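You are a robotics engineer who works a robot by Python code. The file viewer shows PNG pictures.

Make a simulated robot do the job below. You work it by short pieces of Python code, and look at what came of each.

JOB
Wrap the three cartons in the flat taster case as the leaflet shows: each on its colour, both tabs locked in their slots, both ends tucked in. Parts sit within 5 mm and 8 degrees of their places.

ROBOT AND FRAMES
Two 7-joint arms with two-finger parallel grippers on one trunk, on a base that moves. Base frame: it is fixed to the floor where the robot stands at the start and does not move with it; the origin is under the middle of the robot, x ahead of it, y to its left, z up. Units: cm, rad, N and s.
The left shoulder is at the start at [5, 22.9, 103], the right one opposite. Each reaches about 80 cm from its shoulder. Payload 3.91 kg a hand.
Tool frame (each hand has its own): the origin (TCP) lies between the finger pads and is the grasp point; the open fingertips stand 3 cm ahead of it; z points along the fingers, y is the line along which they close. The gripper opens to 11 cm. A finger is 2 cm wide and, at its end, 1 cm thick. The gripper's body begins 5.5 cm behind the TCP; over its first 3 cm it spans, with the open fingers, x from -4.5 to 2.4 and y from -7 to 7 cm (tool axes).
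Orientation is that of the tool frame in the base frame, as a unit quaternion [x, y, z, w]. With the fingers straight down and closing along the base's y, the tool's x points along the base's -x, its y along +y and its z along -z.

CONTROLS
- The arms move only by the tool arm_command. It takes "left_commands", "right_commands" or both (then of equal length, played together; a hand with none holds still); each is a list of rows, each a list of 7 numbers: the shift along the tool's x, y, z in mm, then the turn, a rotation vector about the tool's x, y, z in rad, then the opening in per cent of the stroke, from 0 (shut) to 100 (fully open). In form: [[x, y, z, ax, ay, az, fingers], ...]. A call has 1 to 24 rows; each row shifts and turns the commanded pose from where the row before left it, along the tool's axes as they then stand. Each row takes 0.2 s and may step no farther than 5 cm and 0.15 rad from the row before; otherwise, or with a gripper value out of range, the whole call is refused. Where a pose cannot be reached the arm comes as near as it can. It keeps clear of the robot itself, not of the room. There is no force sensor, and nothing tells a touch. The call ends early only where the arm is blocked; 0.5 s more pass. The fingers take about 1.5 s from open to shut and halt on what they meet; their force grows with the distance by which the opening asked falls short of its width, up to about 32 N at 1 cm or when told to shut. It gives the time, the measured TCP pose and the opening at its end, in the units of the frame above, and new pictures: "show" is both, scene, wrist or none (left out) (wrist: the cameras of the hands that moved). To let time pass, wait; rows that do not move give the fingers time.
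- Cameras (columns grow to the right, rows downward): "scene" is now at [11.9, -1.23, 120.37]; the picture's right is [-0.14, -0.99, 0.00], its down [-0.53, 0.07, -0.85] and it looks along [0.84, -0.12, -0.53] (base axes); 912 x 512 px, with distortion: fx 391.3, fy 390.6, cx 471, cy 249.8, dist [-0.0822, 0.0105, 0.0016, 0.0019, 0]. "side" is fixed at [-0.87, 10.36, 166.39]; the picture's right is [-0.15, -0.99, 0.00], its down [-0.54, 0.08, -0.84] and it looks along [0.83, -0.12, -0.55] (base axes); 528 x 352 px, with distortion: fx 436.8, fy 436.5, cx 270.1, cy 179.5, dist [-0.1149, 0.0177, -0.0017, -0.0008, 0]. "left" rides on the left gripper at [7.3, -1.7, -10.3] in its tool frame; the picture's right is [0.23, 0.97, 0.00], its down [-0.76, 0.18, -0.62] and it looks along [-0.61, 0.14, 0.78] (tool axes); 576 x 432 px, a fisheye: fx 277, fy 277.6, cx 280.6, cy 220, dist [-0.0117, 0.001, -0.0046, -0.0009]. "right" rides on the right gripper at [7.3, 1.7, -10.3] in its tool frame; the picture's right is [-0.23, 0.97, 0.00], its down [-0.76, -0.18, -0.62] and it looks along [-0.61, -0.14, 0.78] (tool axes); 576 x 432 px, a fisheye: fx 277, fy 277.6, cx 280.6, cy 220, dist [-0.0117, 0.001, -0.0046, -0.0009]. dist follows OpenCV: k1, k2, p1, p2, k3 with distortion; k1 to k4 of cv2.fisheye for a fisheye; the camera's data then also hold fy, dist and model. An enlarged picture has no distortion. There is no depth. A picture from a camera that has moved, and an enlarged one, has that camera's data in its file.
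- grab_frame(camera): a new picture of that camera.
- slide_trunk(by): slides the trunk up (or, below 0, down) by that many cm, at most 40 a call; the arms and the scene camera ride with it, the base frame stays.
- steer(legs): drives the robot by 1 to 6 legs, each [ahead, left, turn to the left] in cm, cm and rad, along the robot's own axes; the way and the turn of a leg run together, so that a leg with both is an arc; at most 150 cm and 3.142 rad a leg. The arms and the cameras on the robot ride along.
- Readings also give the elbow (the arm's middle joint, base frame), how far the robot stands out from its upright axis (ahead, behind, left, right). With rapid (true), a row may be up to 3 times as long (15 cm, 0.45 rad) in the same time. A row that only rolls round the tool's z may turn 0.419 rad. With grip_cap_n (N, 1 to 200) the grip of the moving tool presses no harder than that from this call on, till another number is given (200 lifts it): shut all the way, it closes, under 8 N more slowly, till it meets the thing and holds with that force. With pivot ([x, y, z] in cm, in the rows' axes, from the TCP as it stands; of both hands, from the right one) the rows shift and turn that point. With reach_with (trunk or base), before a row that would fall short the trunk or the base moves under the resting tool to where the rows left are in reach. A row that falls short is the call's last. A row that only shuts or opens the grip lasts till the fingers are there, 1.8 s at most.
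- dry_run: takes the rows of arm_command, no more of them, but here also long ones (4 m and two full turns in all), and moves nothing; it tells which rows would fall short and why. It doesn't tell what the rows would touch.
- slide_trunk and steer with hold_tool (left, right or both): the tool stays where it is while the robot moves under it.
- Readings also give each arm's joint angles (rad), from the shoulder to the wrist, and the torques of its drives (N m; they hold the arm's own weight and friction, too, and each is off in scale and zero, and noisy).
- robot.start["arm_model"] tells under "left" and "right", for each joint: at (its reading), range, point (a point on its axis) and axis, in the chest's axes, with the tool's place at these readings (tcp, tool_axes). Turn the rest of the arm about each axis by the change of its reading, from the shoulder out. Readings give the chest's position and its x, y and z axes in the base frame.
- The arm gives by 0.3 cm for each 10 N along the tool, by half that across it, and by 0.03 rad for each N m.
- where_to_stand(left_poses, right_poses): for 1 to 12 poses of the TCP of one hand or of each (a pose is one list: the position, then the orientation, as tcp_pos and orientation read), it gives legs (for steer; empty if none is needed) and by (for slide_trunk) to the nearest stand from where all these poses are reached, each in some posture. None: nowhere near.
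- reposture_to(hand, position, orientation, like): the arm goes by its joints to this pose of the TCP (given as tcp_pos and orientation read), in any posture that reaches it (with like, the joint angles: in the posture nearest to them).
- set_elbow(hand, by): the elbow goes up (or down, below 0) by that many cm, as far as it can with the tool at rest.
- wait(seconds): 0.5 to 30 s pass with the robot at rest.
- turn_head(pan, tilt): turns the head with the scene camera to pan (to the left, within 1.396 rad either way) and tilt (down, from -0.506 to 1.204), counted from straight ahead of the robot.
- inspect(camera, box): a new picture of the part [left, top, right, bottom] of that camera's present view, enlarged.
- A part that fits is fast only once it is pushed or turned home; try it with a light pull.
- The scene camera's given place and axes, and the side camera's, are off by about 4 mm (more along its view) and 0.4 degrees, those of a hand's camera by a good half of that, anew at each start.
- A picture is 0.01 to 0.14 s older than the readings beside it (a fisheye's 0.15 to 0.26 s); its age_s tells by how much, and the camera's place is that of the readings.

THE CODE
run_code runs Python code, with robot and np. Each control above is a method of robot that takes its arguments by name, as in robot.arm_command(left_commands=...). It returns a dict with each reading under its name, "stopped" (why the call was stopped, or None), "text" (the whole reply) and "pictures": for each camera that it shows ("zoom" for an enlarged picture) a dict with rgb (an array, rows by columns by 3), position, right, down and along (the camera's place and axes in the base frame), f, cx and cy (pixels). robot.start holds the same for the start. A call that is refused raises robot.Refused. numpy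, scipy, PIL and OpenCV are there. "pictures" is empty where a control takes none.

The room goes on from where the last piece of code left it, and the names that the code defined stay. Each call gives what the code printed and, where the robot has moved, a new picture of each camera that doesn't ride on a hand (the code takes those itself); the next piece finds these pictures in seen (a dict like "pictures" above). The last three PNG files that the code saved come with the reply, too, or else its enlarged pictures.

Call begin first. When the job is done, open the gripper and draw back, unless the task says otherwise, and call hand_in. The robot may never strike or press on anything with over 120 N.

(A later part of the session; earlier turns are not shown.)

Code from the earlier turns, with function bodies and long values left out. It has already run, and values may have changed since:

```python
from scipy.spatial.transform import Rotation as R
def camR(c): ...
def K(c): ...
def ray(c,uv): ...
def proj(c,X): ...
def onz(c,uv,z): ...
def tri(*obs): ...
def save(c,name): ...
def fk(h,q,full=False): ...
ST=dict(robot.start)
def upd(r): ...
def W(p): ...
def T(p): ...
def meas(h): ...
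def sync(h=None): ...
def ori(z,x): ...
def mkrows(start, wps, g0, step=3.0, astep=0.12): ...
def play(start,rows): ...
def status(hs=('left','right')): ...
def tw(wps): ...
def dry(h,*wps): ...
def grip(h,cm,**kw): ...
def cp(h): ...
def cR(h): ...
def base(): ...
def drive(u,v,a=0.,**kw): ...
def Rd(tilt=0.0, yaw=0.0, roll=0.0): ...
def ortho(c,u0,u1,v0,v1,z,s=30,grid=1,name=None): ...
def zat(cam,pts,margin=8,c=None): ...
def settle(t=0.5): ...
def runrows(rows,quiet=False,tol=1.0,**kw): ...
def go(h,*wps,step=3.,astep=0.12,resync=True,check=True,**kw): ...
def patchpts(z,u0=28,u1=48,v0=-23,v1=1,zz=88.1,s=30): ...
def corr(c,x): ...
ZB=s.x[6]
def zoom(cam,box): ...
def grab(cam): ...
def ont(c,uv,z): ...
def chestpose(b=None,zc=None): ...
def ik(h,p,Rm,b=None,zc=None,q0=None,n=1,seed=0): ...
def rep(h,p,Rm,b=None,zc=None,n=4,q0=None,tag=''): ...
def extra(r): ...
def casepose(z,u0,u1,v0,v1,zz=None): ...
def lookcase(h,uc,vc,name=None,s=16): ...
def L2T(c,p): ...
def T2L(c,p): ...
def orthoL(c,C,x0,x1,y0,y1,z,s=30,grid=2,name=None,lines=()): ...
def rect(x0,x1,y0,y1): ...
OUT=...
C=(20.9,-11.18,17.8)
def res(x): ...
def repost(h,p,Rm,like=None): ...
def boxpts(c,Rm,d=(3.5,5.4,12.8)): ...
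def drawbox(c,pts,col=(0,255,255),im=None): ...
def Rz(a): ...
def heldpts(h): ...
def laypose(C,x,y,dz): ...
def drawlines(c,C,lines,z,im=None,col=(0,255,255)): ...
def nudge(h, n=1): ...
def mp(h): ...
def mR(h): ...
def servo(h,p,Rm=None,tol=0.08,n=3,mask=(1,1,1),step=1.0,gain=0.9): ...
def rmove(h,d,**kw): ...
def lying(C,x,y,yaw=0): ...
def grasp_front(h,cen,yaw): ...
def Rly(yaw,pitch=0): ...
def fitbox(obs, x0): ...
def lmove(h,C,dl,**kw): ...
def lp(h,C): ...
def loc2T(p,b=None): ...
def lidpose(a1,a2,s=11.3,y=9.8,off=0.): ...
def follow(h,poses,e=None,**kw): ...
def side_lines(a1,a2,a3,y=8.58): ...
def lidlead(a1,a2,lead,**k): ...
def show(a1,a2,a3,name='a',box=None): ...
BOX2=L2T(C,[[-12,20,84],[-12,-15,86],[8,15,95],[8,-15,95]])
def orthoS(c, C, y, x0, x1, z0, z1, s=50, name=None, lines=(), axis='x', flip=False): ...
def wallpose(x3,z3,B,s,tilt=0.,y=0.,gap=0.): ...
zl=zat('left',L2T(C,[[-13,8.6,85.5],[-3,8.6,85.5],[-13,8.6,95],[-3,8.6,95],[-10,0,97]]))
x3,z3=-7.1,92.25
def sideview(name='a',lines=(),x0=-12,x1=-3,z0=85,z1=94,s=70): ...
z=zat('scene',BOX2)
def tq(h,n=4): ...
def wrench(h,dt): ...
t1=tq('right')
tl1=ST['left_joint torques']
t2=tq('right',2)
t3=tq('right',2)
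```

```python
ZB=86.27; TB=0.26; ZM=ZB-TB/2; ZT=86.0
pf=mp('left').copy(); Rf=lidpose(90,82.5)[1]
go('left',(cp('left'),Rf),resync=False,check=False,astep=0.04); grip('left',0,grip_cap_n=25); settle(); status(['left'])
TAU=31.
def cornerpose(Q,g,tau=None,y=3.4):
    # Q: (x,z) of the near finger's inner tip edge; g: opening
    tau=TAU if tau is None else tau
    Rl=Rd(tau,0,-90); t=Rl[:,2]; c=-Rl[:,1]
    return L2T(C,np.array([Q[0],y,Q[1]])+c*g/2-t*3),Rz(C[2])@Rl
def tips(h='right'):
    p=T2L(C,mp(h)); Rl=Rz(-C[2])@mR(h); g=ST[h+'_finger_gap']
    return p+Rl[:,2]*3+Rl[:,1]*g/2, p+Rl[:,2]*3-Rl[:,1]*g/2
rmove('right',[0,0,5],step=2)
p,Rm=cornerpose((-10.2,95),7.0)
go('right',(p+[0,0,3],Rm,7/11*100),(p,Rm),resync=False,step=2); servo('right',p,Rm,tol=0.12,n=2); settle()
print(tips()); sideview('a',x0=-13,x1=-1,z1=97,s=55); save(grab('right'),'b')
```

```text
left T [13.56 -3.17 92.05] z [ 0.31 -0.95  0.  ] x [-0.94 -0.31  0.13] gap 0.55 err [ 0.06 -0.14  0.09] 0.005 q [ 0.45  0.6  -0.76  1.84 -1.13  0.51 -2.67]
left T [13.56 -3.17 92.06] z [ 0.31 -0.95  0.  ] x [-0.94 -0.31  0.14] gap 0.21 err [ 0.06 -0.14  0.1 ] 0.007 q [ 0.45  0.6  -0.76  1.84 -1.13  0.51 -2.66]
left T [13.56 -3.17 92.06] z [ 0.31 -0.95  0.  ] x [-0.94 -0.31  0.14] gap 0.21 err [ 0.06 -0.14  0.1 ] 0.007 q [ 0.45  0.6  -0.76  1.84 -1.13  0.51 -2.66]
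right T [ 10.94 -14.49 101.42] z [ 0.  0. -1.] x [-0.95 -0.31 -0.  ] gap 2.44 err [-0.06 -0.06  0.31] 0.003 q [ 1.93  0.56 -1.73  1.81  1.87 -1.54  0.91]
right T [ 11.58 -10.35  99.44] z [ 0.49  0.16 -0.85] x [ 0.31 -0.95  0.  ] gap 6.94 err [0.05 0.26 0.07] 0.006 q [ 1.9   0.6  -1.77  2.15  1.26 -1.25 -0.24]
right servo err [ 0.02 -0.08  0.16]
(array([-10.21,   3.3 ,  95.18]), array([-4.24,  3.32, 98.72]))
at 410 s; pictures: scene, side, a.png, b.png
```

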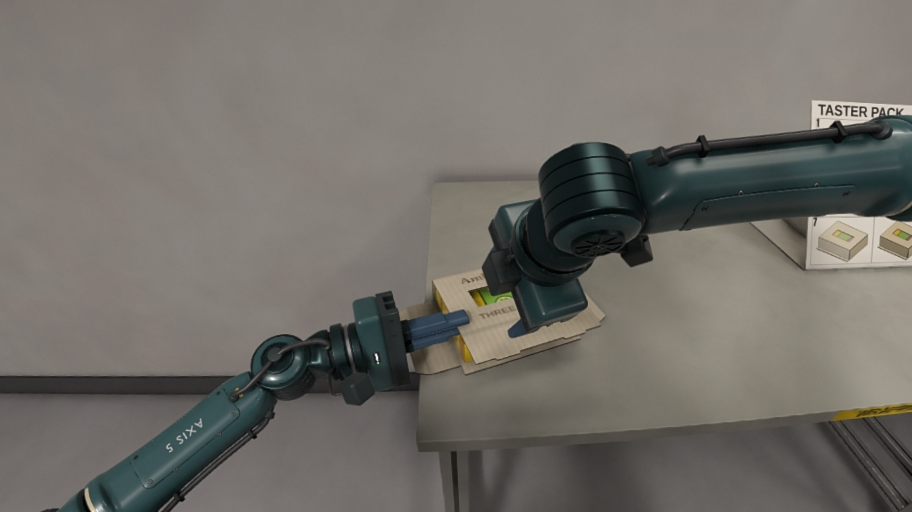

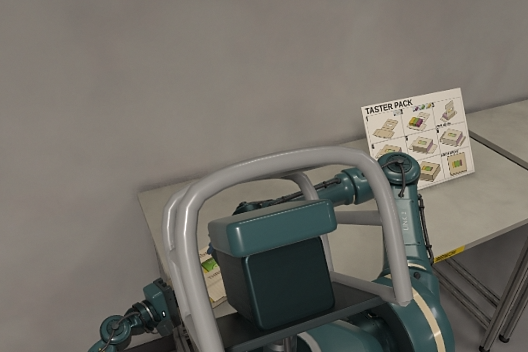

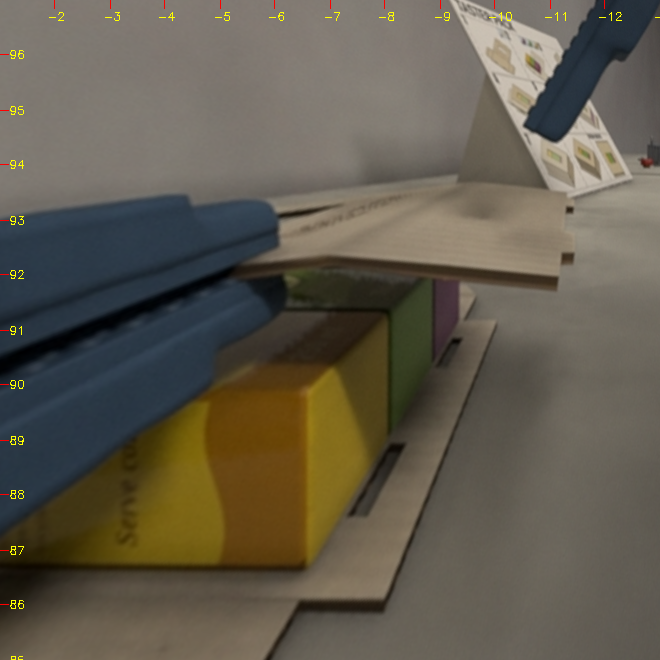

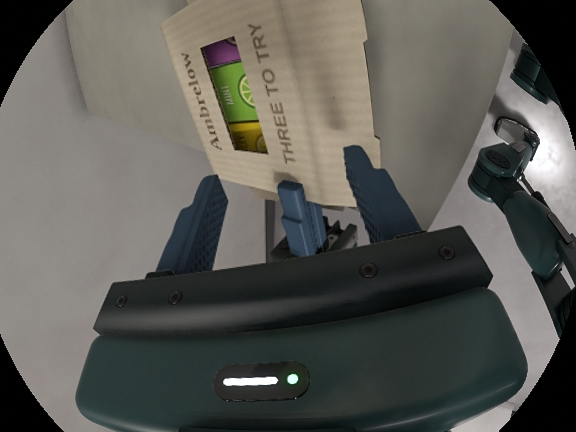

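```python
x3,z3=-7.1,92.3
def Qof(B,s=3.0,x3_=None,z3_=None):
    b=np.radians(B); d=np.array([np.cos(b),np.sin(b)]); no=np.array([np.sin(b),-np.cos(b)])
    c=np.array([np.cos(np.radians(TAU)),np.sin(np.radians(TAU))])
    return np.array([x3 if x3_ is None else x3_,z3 if z3_ is None else z3_])+d*s+no*(0.13+max(0,0.7*(c@no)))
def qmove(Q,g=None,tau=None,step=0.3,lim=1.3,y=3.4):
    g=ST['right_finger_gap'] if g is None else g
    p,Rm=cornerpose(Q,g,tau,y); e=cp('right')-mp('right')
    assert np.linalg.norm(e)<lim, e
    go('right',(p+e,Rm),resync=False,check=False,step=step,quiet=True,tol=1.6)
    print('Q',tips()[0],'aim',np.round(Q,2),'lag',Rz(-C[2])@(cp('right')-mp('right')),'left',lp('left',C),ST['left_finger_gap'])
qmove(Qof(185),step=0.6)
for B in (200,212,224,235): qmove(Qof(B))
settle(); sideview('a'); z=zat('scene',BOX2); save(drawlines(z,C,OUT[:3]+OUT[4:6],ZB),'b')
```

```text
Q [-10.11   3.51  92.17] aim [-10.13  92.47] lag [-0.02 -0.11 -0.13] left [-4.56  9.93 91.87] 0.21
Q [-10.01   3.54  91.77] aim [-10.01  91.52] lag [ 0.01 -0.25 -0.37] left [-4.57  9.93 91.85] 0.21
Q [-9.74  3.48 90.9 ] aim [-9.71 90.82] lag [ 0.04 -0.31 -0.45] left [-4.59 10.1  91.88] 0.21
Q [-9.45  3.39 90.46] aim [-9.35 90.31] lag [ 0.14 -0.27 -0.61] left [-4.57 10.06 91.84] 0.21
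Q [-8.86  3.33 89.82] aim [-8.93 89.92] lag [ 0.06 -0.18 -0.51] left [-4.5  10.03 91.87] 0.21
at 416 s; pictures: scene, side, a.png, b.png
```

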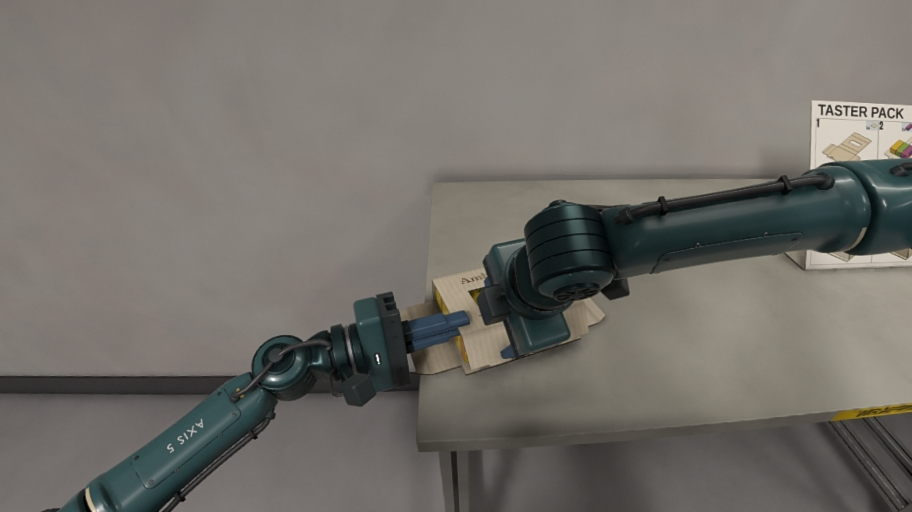

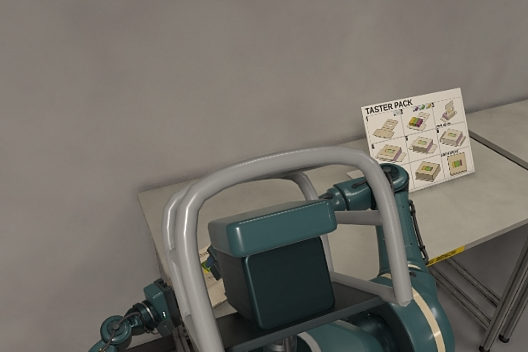

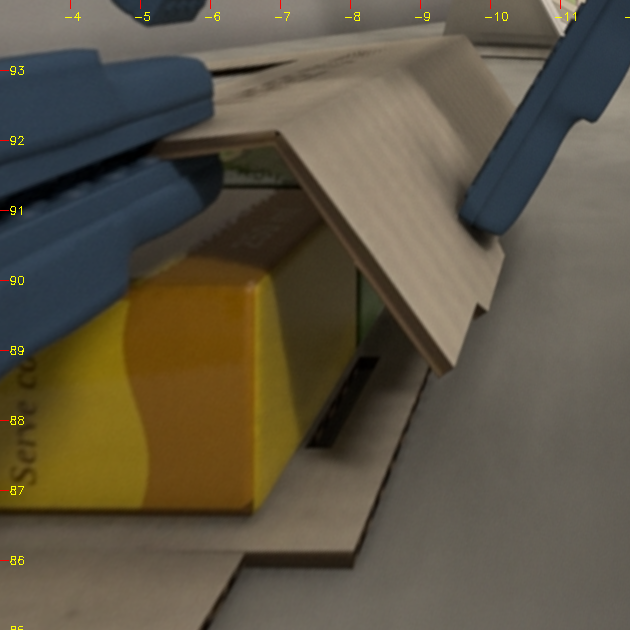

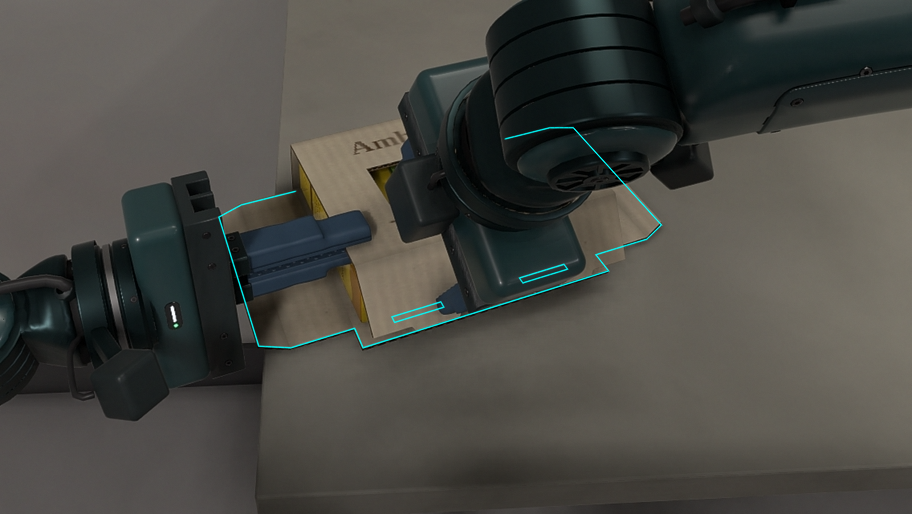

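```python
for B in (246,256,264): qmove(Qof(B))
settle(); sideview('a'); 
z=zat('right',L2T(C,[[-9,6,87],[-9,-7,87],[1,6,93],[1,-3,93]])); save(z,'b'); print(tips())
```

```text
Q [-8.48  3.36 89.6 ] aim [-8.44 89.61] lag [ 0.08 -0.14 -0.46] left [-4.46 10.03 91.91] 0.21
Q [-8.18  3.41 89.37] aim [-7.95 89.42] lag [ 0.28 -0.15 -0.41] left [-4.49 10.   91.84] 0.21
Q [-7.61  3.37 89.06] aim [-7.54 89.33] lag [ 0.28 -0.13 -0.14] left [-4.39 10.01 92.09] 0.21
(array([-7.57,  3.39, 89.07]), array([-1.57,  3.4 , 92.63]))
at 418 s; pictures: scene, side, a.png, b.png
```

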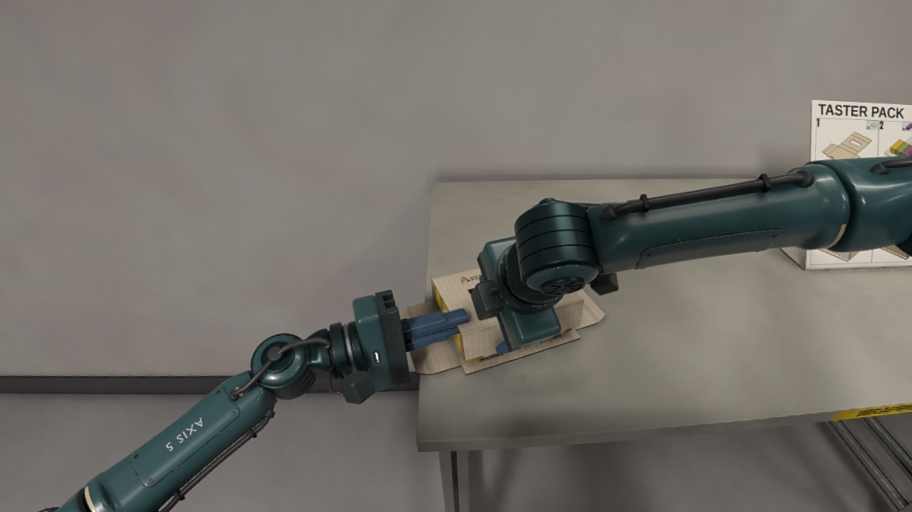

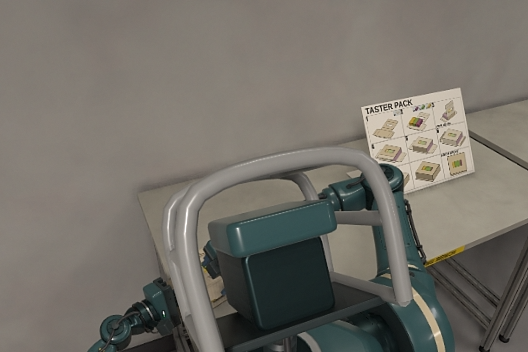

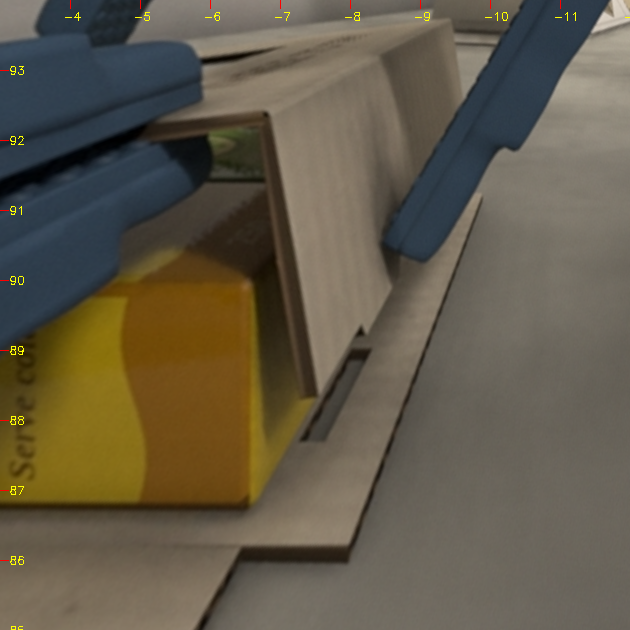

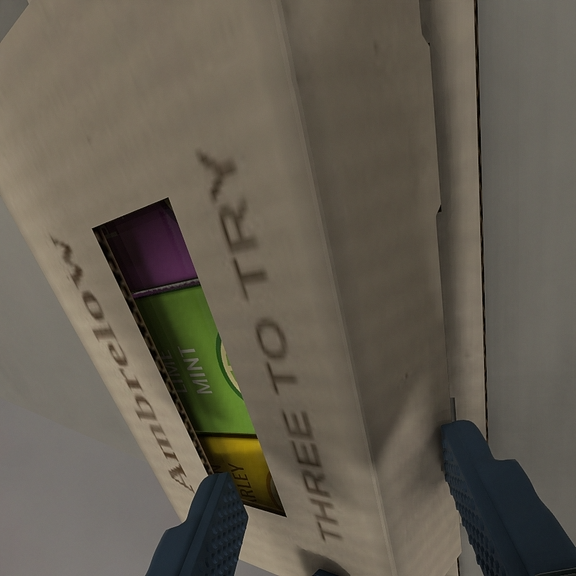

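```python
Q0=np.array([-7.57,89.1])
qmove(Q0,tau=25.)
e=cp('right')-mp('right'); p,Rm=cornerpose(Q0,5.75,25.)
go('right',(p+e,Rm),resync=False,check=False,step=0.3,quiet=True,tol=1.6); grip('right',5.7,grip_cap_n=20,tol=1.6); settle()
print(tips(),ST['right_finger_gap']); sideview('a',x1=-1,s=60)
z=zat('right',L2T(C,[[-9,6,87],[-9,0,87],[0,6,93],[0,0,93]])); save(z,'b')
```

```text
Q [-7.36  3.46 89.03] aim [-7.57 89.1 ] lag [ 0.03 -0.2  -0.07] left [-4.4  10.02 92.11] 0.21
right T [13.93 -9.87 93.02] z [ 0.4   0.13 -0.91] x [ 0.31 -0.95 -0.  ] gap 5.87 err [-0.08  0.16  0.06] 0.007 q [ 1.78  0.54 -1.84  2.    1.25 -1.18 -0.33]
(array([-7.76,  3.41, 89.03]), array([-2.09,  3.4 , 91.67])) 6.26
at 421 s; pictures: scene, side, a.png, b.png
```

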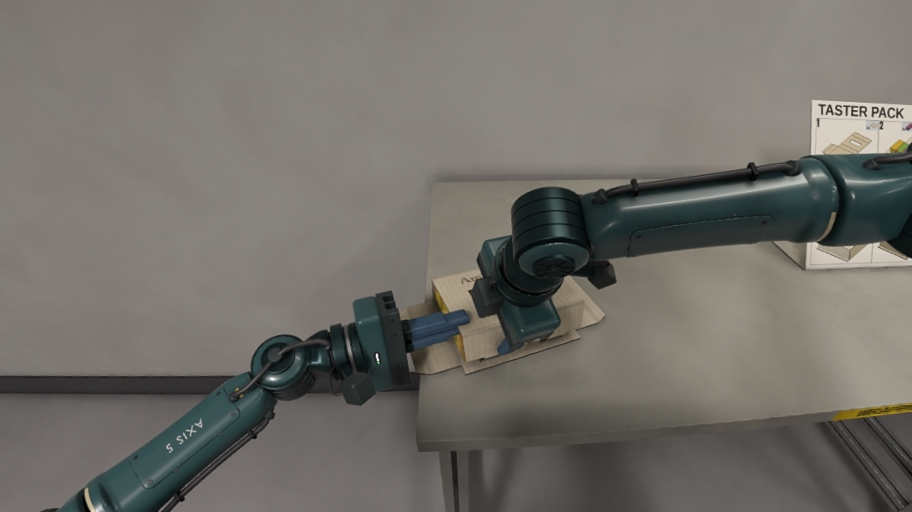

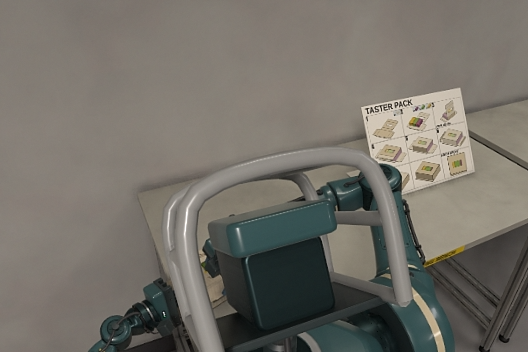

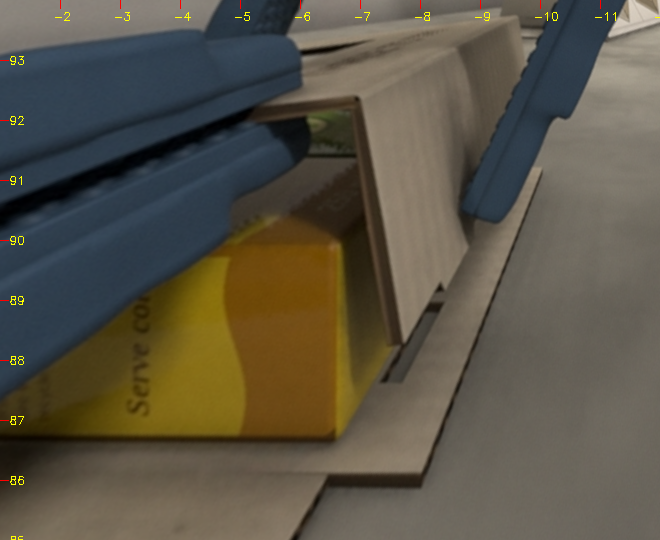

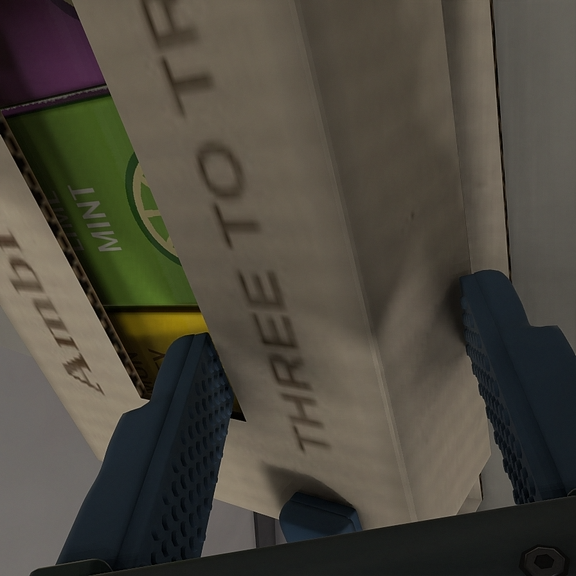

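```python
for i in range(3): settle(); print(ST['right_finger_gap'],tips())
z=zat('right',L2T(C,[[-4,5,90],[-4,1,90],[0,5,93],[0,1,93]])); save(z,'b')
```

```text
5.81 (array([-7.66,  3.4 , 89.04]), array([-2.39,  3.4 , 91.48]))
5.81 (array([-7.65,  3.39, 89.04]), array([-2.38,  3.4 , 91.48]))
5.81 (array([-7.64,  3.4 , 89.04]), array([-2.37,  3.41, 91.48]))
at 423 s; pictures: scene, side, b.png
```

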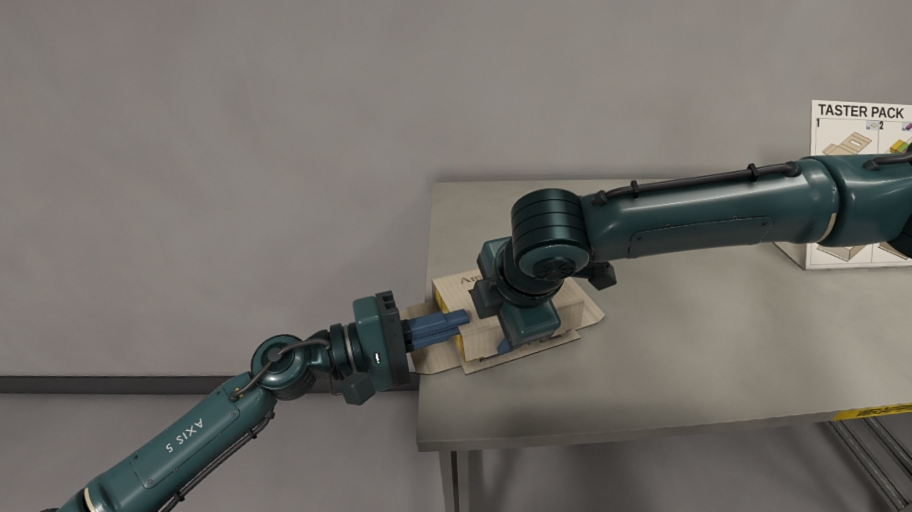

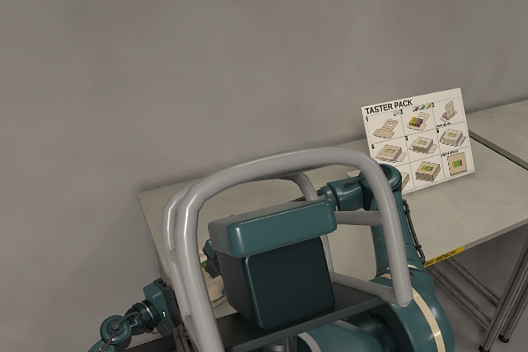

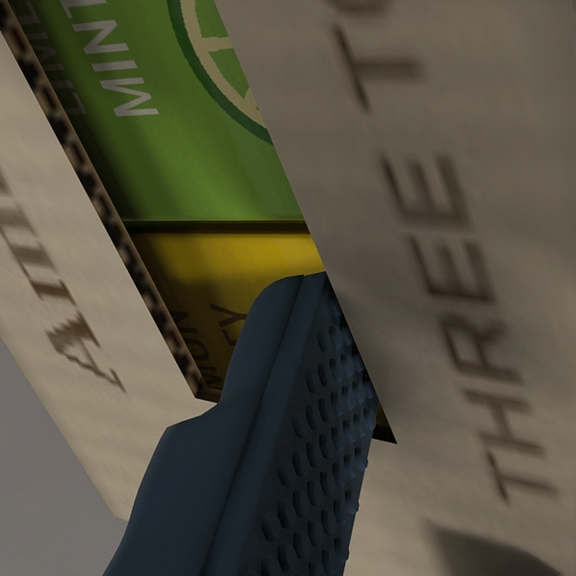

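```python
grip('left',1.1); settle(1.0); sideview('a',x1=-1,s=60); print(tips(),ST['right_finger_gap'])
z=zat('right',L2T(C,[[-9,6,87],[-9,0,87],[0,6,93],[0,0,93]])); save(z,'b')
```

```text
left T [13.41 -2.96 92.06] z [ 0.31 -0.95  0.  ] x [-0.94 -0.3   0.13] gap 1.09 err [-0.09  0.07  0.1 ] 0.006 q [ 0.45  0.6  -0.76  1.84 -1.13  0.5  -2.67]
(array([-7.32,  3.31, 89.27]), array([-2.12,  3.32, 91.66])) 5.73
at 425 s; pictures: scene, side, a.png, b.png
```

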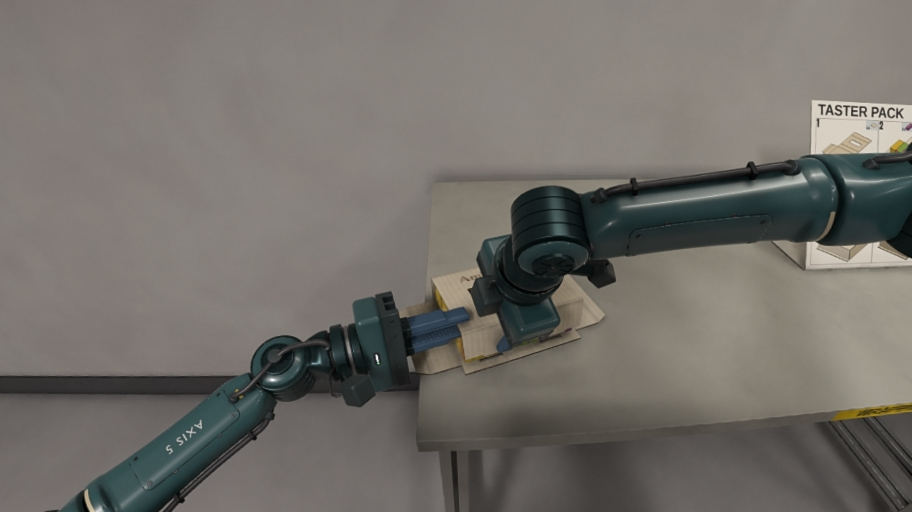

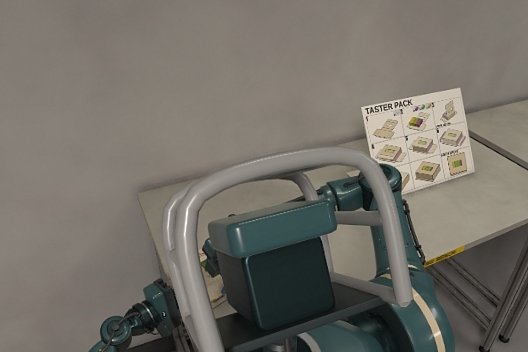

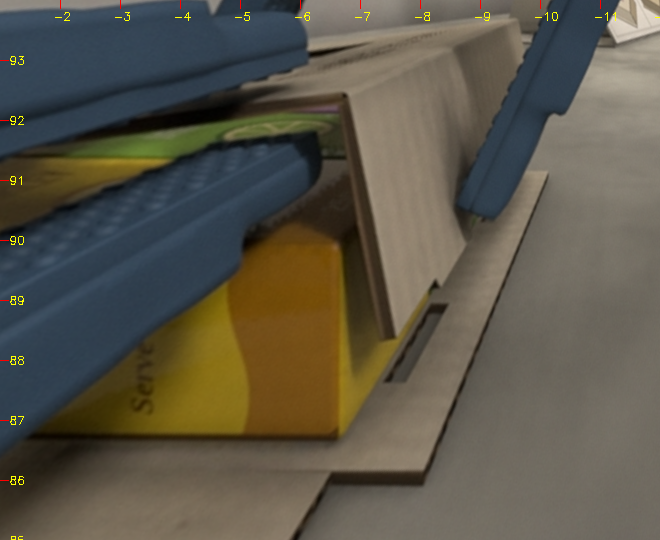

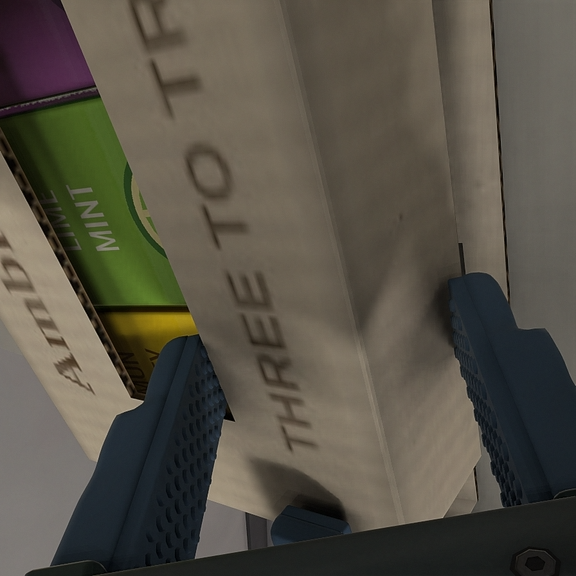

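```python
lmove('left',C,[0,3.0,0],step=0.5)
grip('right',5.35,tol=1.6); settle(1.0); print(tips(),ST['right_finger_gap'])
zl=sideview('a',x0=-10,x1=-4,z0=85.5,z1=93.5,s=90); print(T2L(C,T(zl['position'])))
z=zat('right',L2T(C,[[-9,6,87],[-9,-7,87],[0,6,93],[0,0,93]])); save(z,'b')
```

```text
left T [12.58 -0.11 92.05] z [ 0.31 -0.95  0.  ] x [-0.94 -0.3   0.13] gap 1.09 err [0.   0.06 0.09] 0.006 q [ 0.38  0.67 -0.68  1.89 -1.07  0.55 -2.71]
right T [14.16 -9.89 93.18] z [ 0.4   0.14 -0.9 ] x [ 0.31 -0.95 -0.  ] gap 5.44 err [0.15 0.14 0.22] 0.007 q [ 1.78  0.54 -1.84  2.    1.24 -1.18 -0.32]
(array([-7.21,  3.29, 89.3 ]), array([-2.28,  3.3 , 91.63])) 5.45
[-11.52  23.23  94.48]
at 428 s; pictures: scene, side, a.png, b.png
```

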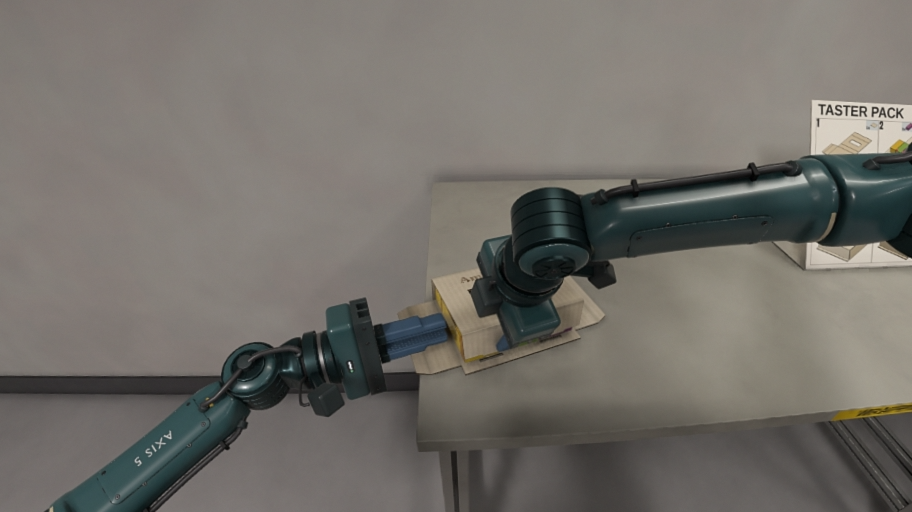

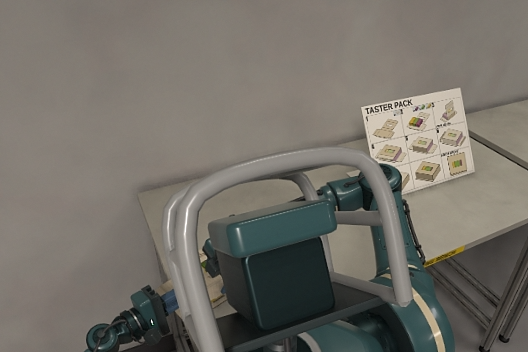

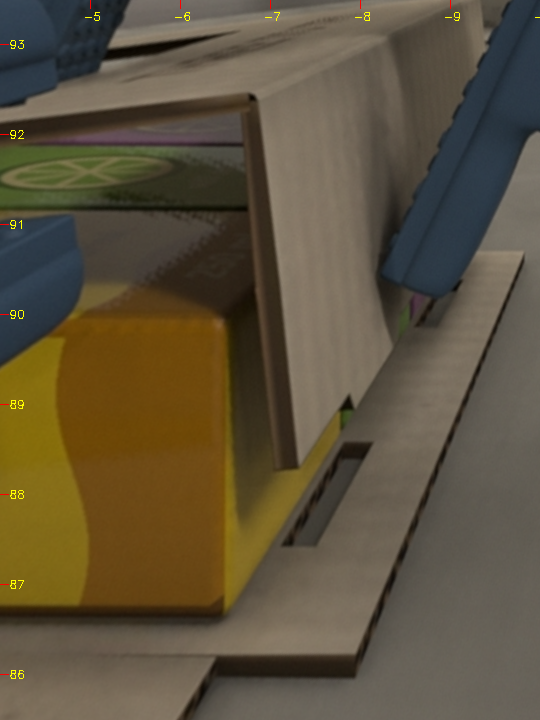

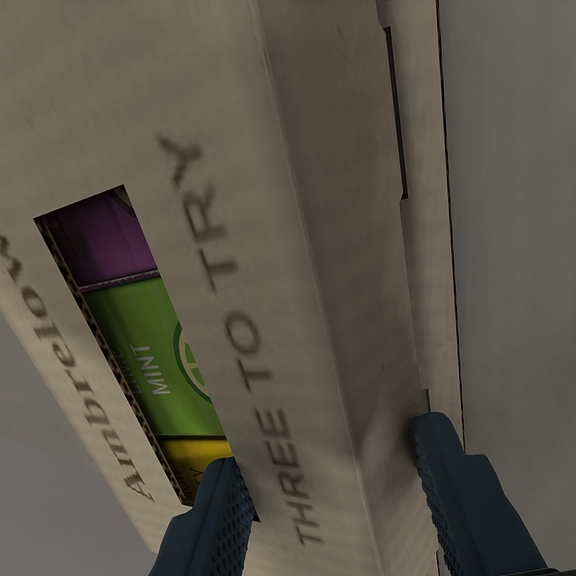

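```python
def swing(h,deg,piv=(6.42,0,90.54),shift=(0,0,0),n=3,**kw):
    p=T2L(C,cp(h)); Rl=Rz(-C[2])@cR(h); wps=[]
    for k in np.linspace(0,1,n+1)[1:]:
        Ry=R.from_euler('y',-deg*k,degrees=True).as_matrix()
        wps.append((L2T(C,np.array(piv)+Ry@(p-np.array(piv))+np.array(shift)*k),Rz(C[2])@Ry@Rl))
    kw.setdefault('step',0.25); kw.setdefault('tol',1.6)
    go(h,*wps,resync=False,check=False,**kw)
swing('right',6.0,shift=(0.15,0,0)); settle(); print(tips(),ST['right_finger_gap'])
zl=sideview('a',x0=-10,x1=-4,z0=85.5,z1=92.5,s=100); print(T2L(C,T(zl['position'])))
z=zat('right',L2T(C,[[-9,6,86],[-9,-7,86],[-5,6,90],[-5,-7,90]])); save(z,'b')
```

```text
right T [ 13.79 -10.04  91.92] z [ 0.49  0.16 -0.86] x [ 0.31 -0.95 -0.  ] gap 5.44 err [-0.19  0.    0.29] 0.006 q [ 1.77  0.55 -1.89  2.06  1.07 -1.14 -0.2 ]
(array([-7.22,  3.28, 87.98]), array([-2.54,  3.27, 90.76])) 5.44
[-11.53  23.24  94.49]
at 430 s; pictures: scene, side, a.png, b.png
```

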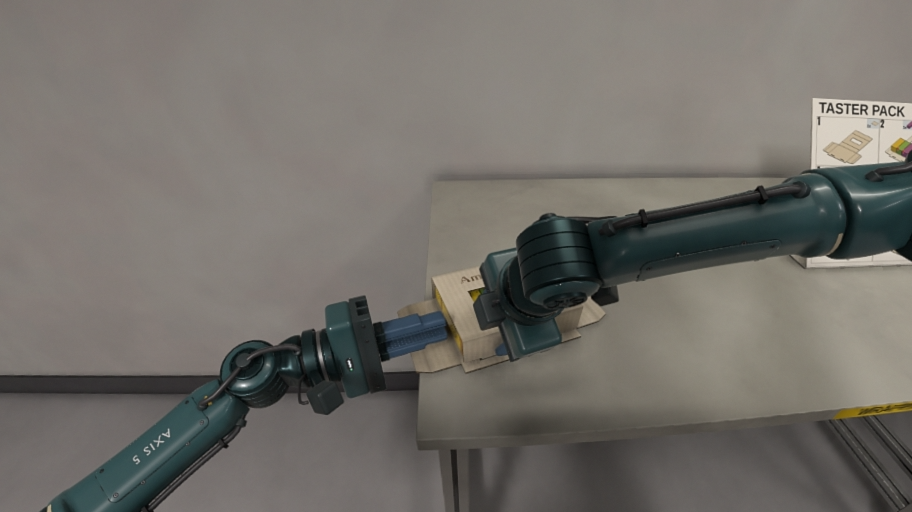

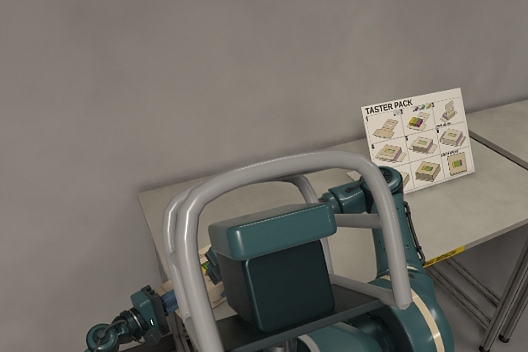

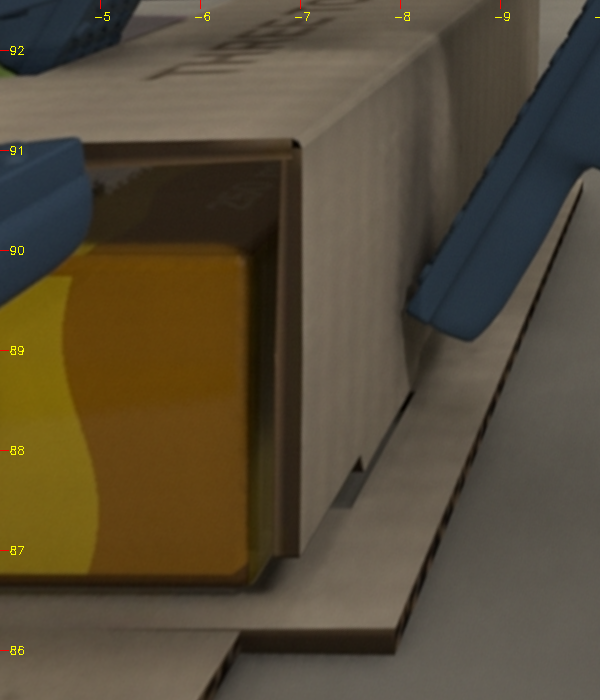

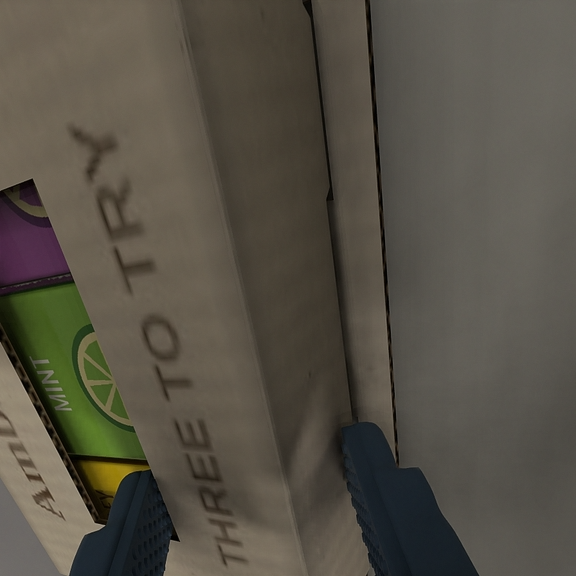

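```python
swing('right',1.4,shift=(0.17,0,0),n=2); settle(); print(tips(),ST['right_finger_gap'])
zl=sideview('a',x0=-10,x1=-4,z0=85.5,z1=92.5,s=100); print(T2L(C,T(zl['position'])))
z=zat('right',L2T(C,[[-9,6,86],[-9,-7,86],[-5,6,90],[-5,-7,90]])); save(z,'b')
```

```text
right T [14.06 -9.98 91.6 ] z [ 0.51  0.17 -0.84] x [ 0.31 -0.95 -0.  ] gap 5.44 err [-0.06  0.02  0.28] 0.003 q [ 1.76  0.56 -1.9   2.08  1.02 -1.13 -0.18]
(array([-6.84,  3.25, 87.59]), array([-2.24,  3.24, 90.5 ])) 5.44
[-11.54  23.24  94.49]
at 431 s; pictures: scene, side, a.png, b.png
```

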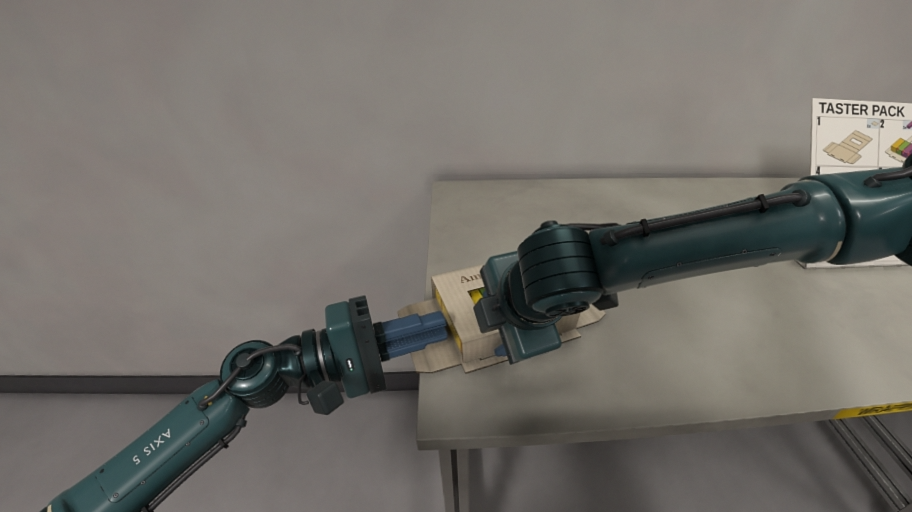

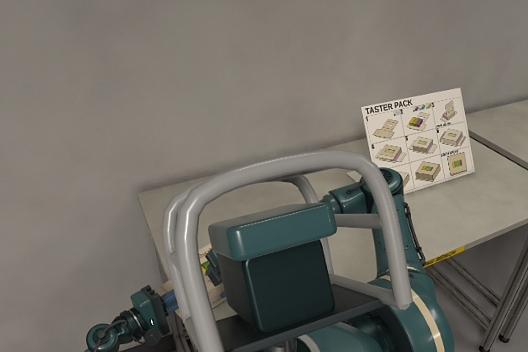

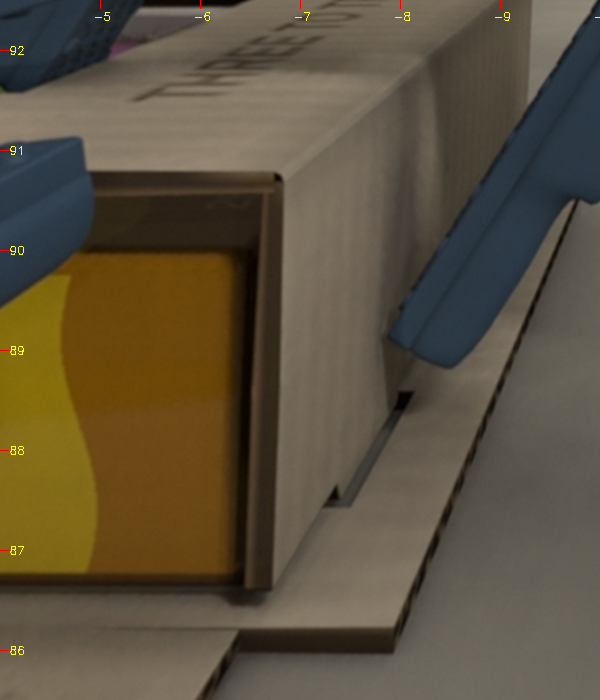

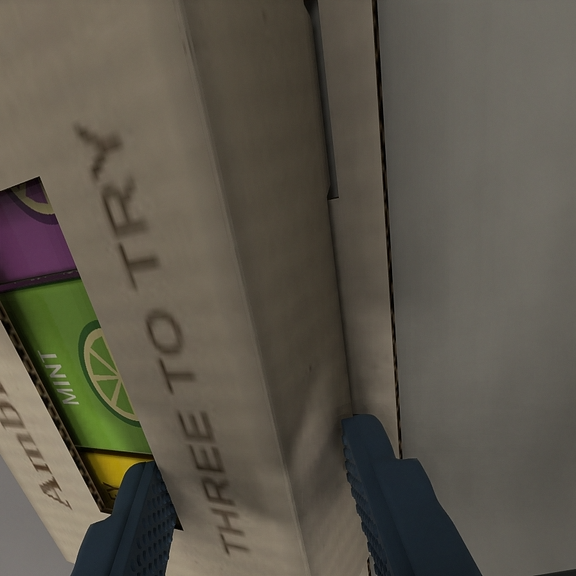

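```python
lmove('right',C,[-0.03,0,-0.45],step=0.12,tol=1.6); settle(); print(tips(),ST['right_finger_gap'],ST['right_joint torques'])
zl=sideview('a',x0=-10,x1=-4,z0=85.5,z1=92.5,s=100)
z=zat('right',L2T(C,[[-9,6,86],[-9,-7,86],[-5,6,90],[-5,-7,90]])); save(z,'b')
```

```text
right T [ 13.88 -10.07  91.46] z [ 0.51  0.17 -0.84] x [ 0.31 -0.95 -0.  ] gap 5.46 err [-0.21 -0.07  0.59] 0.003 q [ 1.75  0.55 -1.9   2.07  1.01 -1.13 -0.18]
(array([-7.02,  3.22, 87.46]), array([-2.45,  3.22, 90.37])) 5.42 [8.8, -0.35, 5.09, -0.95, -0.88, 0.43, -0.08]
at 433 s; pictures: scene, side, a.png, b.png
```

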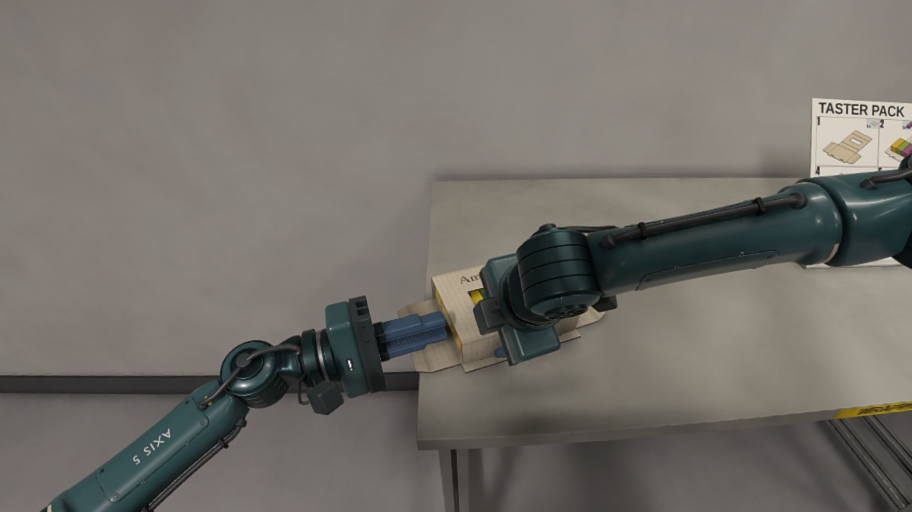

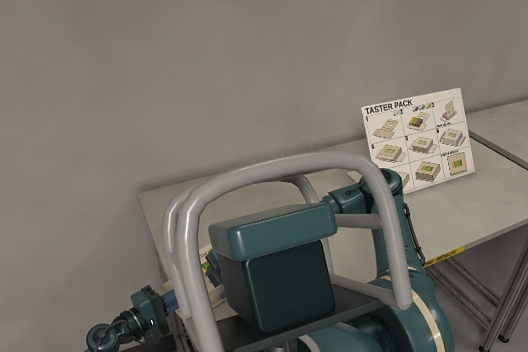

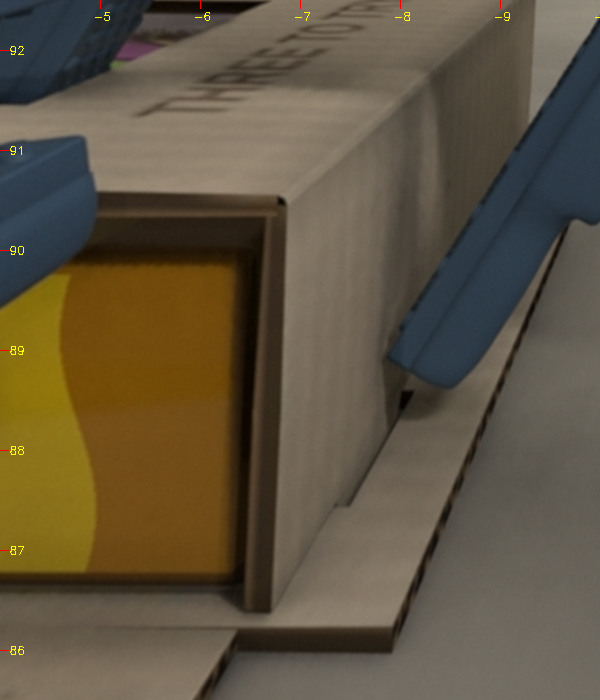

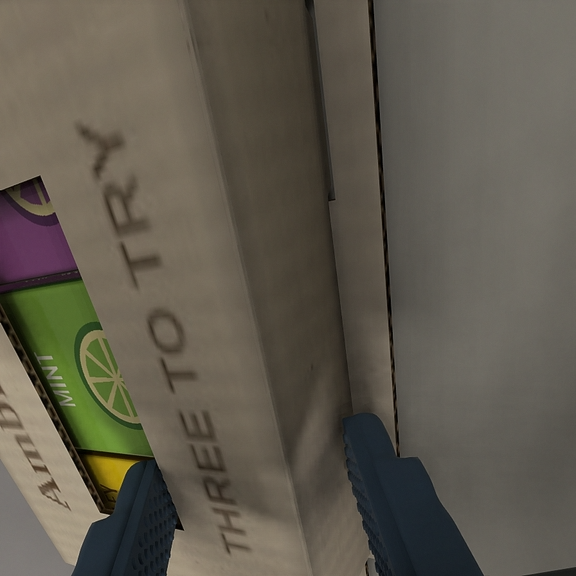

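```python
z=zat('left',L2T(C,[[-7.6,8.6,85.9],[-6.2,8.6,85.9],[-7.6,2,86.8],[-6.2,2,86.8]]),margin=2); save(np.rot90(z['rgb'],1),'a'); print(z['f'])
z=zat('right',L2T(C,[[-8,-2,86],[-8,-8.6,86],[-6.5,-2,87],[-6.5,-8.6,87]]),margin=2); save(z,'b')
z=zat('scene',L2T(C,[[-8,9,86],[-8,3,86],[-6.5,9,88],[-6.5,3,88]]),margin=6); save(z,'c')
```

```text
2148.8
at 433 s; pictures: a.png, b.png, c.png
```

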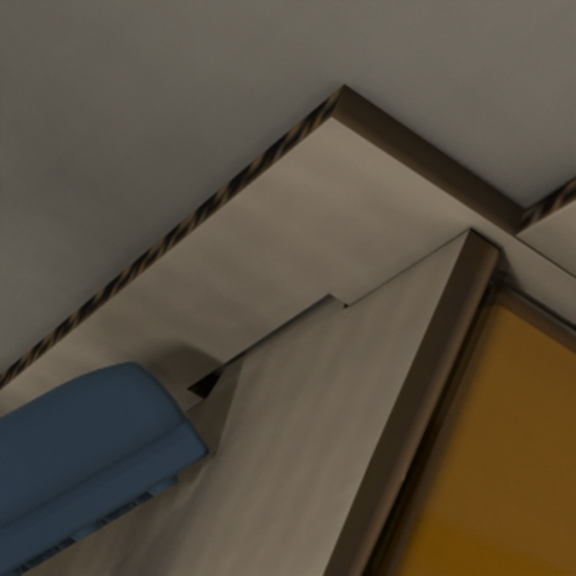

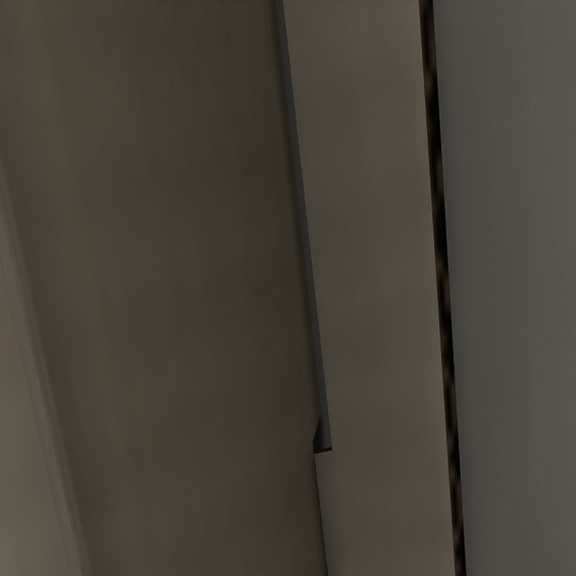

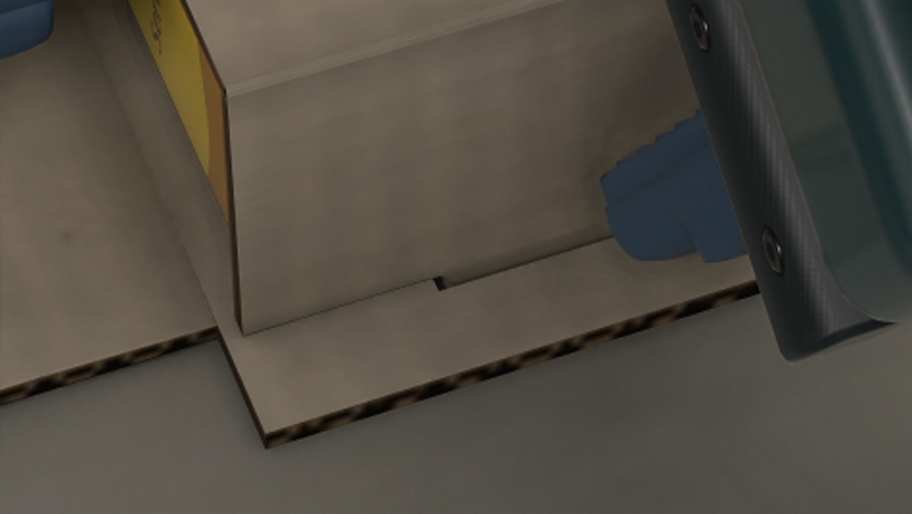

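```python
grip('left',0,grip_cap_n=15)
Rlv=lidpose(90,90)[1]
e=cp('left')-mp('left')
go('left',(L2T(C,[-5.4,13,92.6])+e,Rlv),(L2T(C,[-5.4,10,92.6])+e,Rlv),resync=False,check=False,step=0.7); servo('left',L2T(C,[-5.4,10,92.3]),Rlv,tol=0.1,n=1)
t0=np.array(ST['left_joint torques'])
for i in range(4):
    lmove('left',C,[0,0,-0.22],step=0.11,quiet=True); F=wrench('left',np.array(ST['left_joint torques'])-t0); print(lp('left',C),F)
    if F[2]<-2.5: break
sideview('a',x0=-10,x1=-3,z0=85.5,z1=93.5,s=80)
```

```text
left T [12.42 -0.13 92.  ] z [ 0.31 -0.95  0.  ] x [-0.94 -0.31  0.13] gap 0.03 err [-0.16  0.04  0.04] 0.005 q [ 0.39  0.67 -0.68  1.89 -1.07  0.55 -2.7 ]
left T [12.95 -3.26 92.59] z [ 0.31 -0.95 -0.  ] x [-0.95 -0.31 -0.  ] gap 0.03 err [0.08 0.09 0.03] 0.006 q [ 0.45  0.61 -0.75  1.88 -1.2   0.49 -2.71]
left servo err [-0.04  0.01  0.1 ]
[-5.48  9.9  92.13] [-0.04  0.22  0.47]
[-5.52 10.02 91.83] [-0.2   0.41  0.58]
[-5.41  9.99 91.85] [-0.41  0.57  0.22]
[-5.58  9.93 91.69] [ 0.7  -1.09 -2.55]
at 440 s; pictures: scene, side, a.png
```

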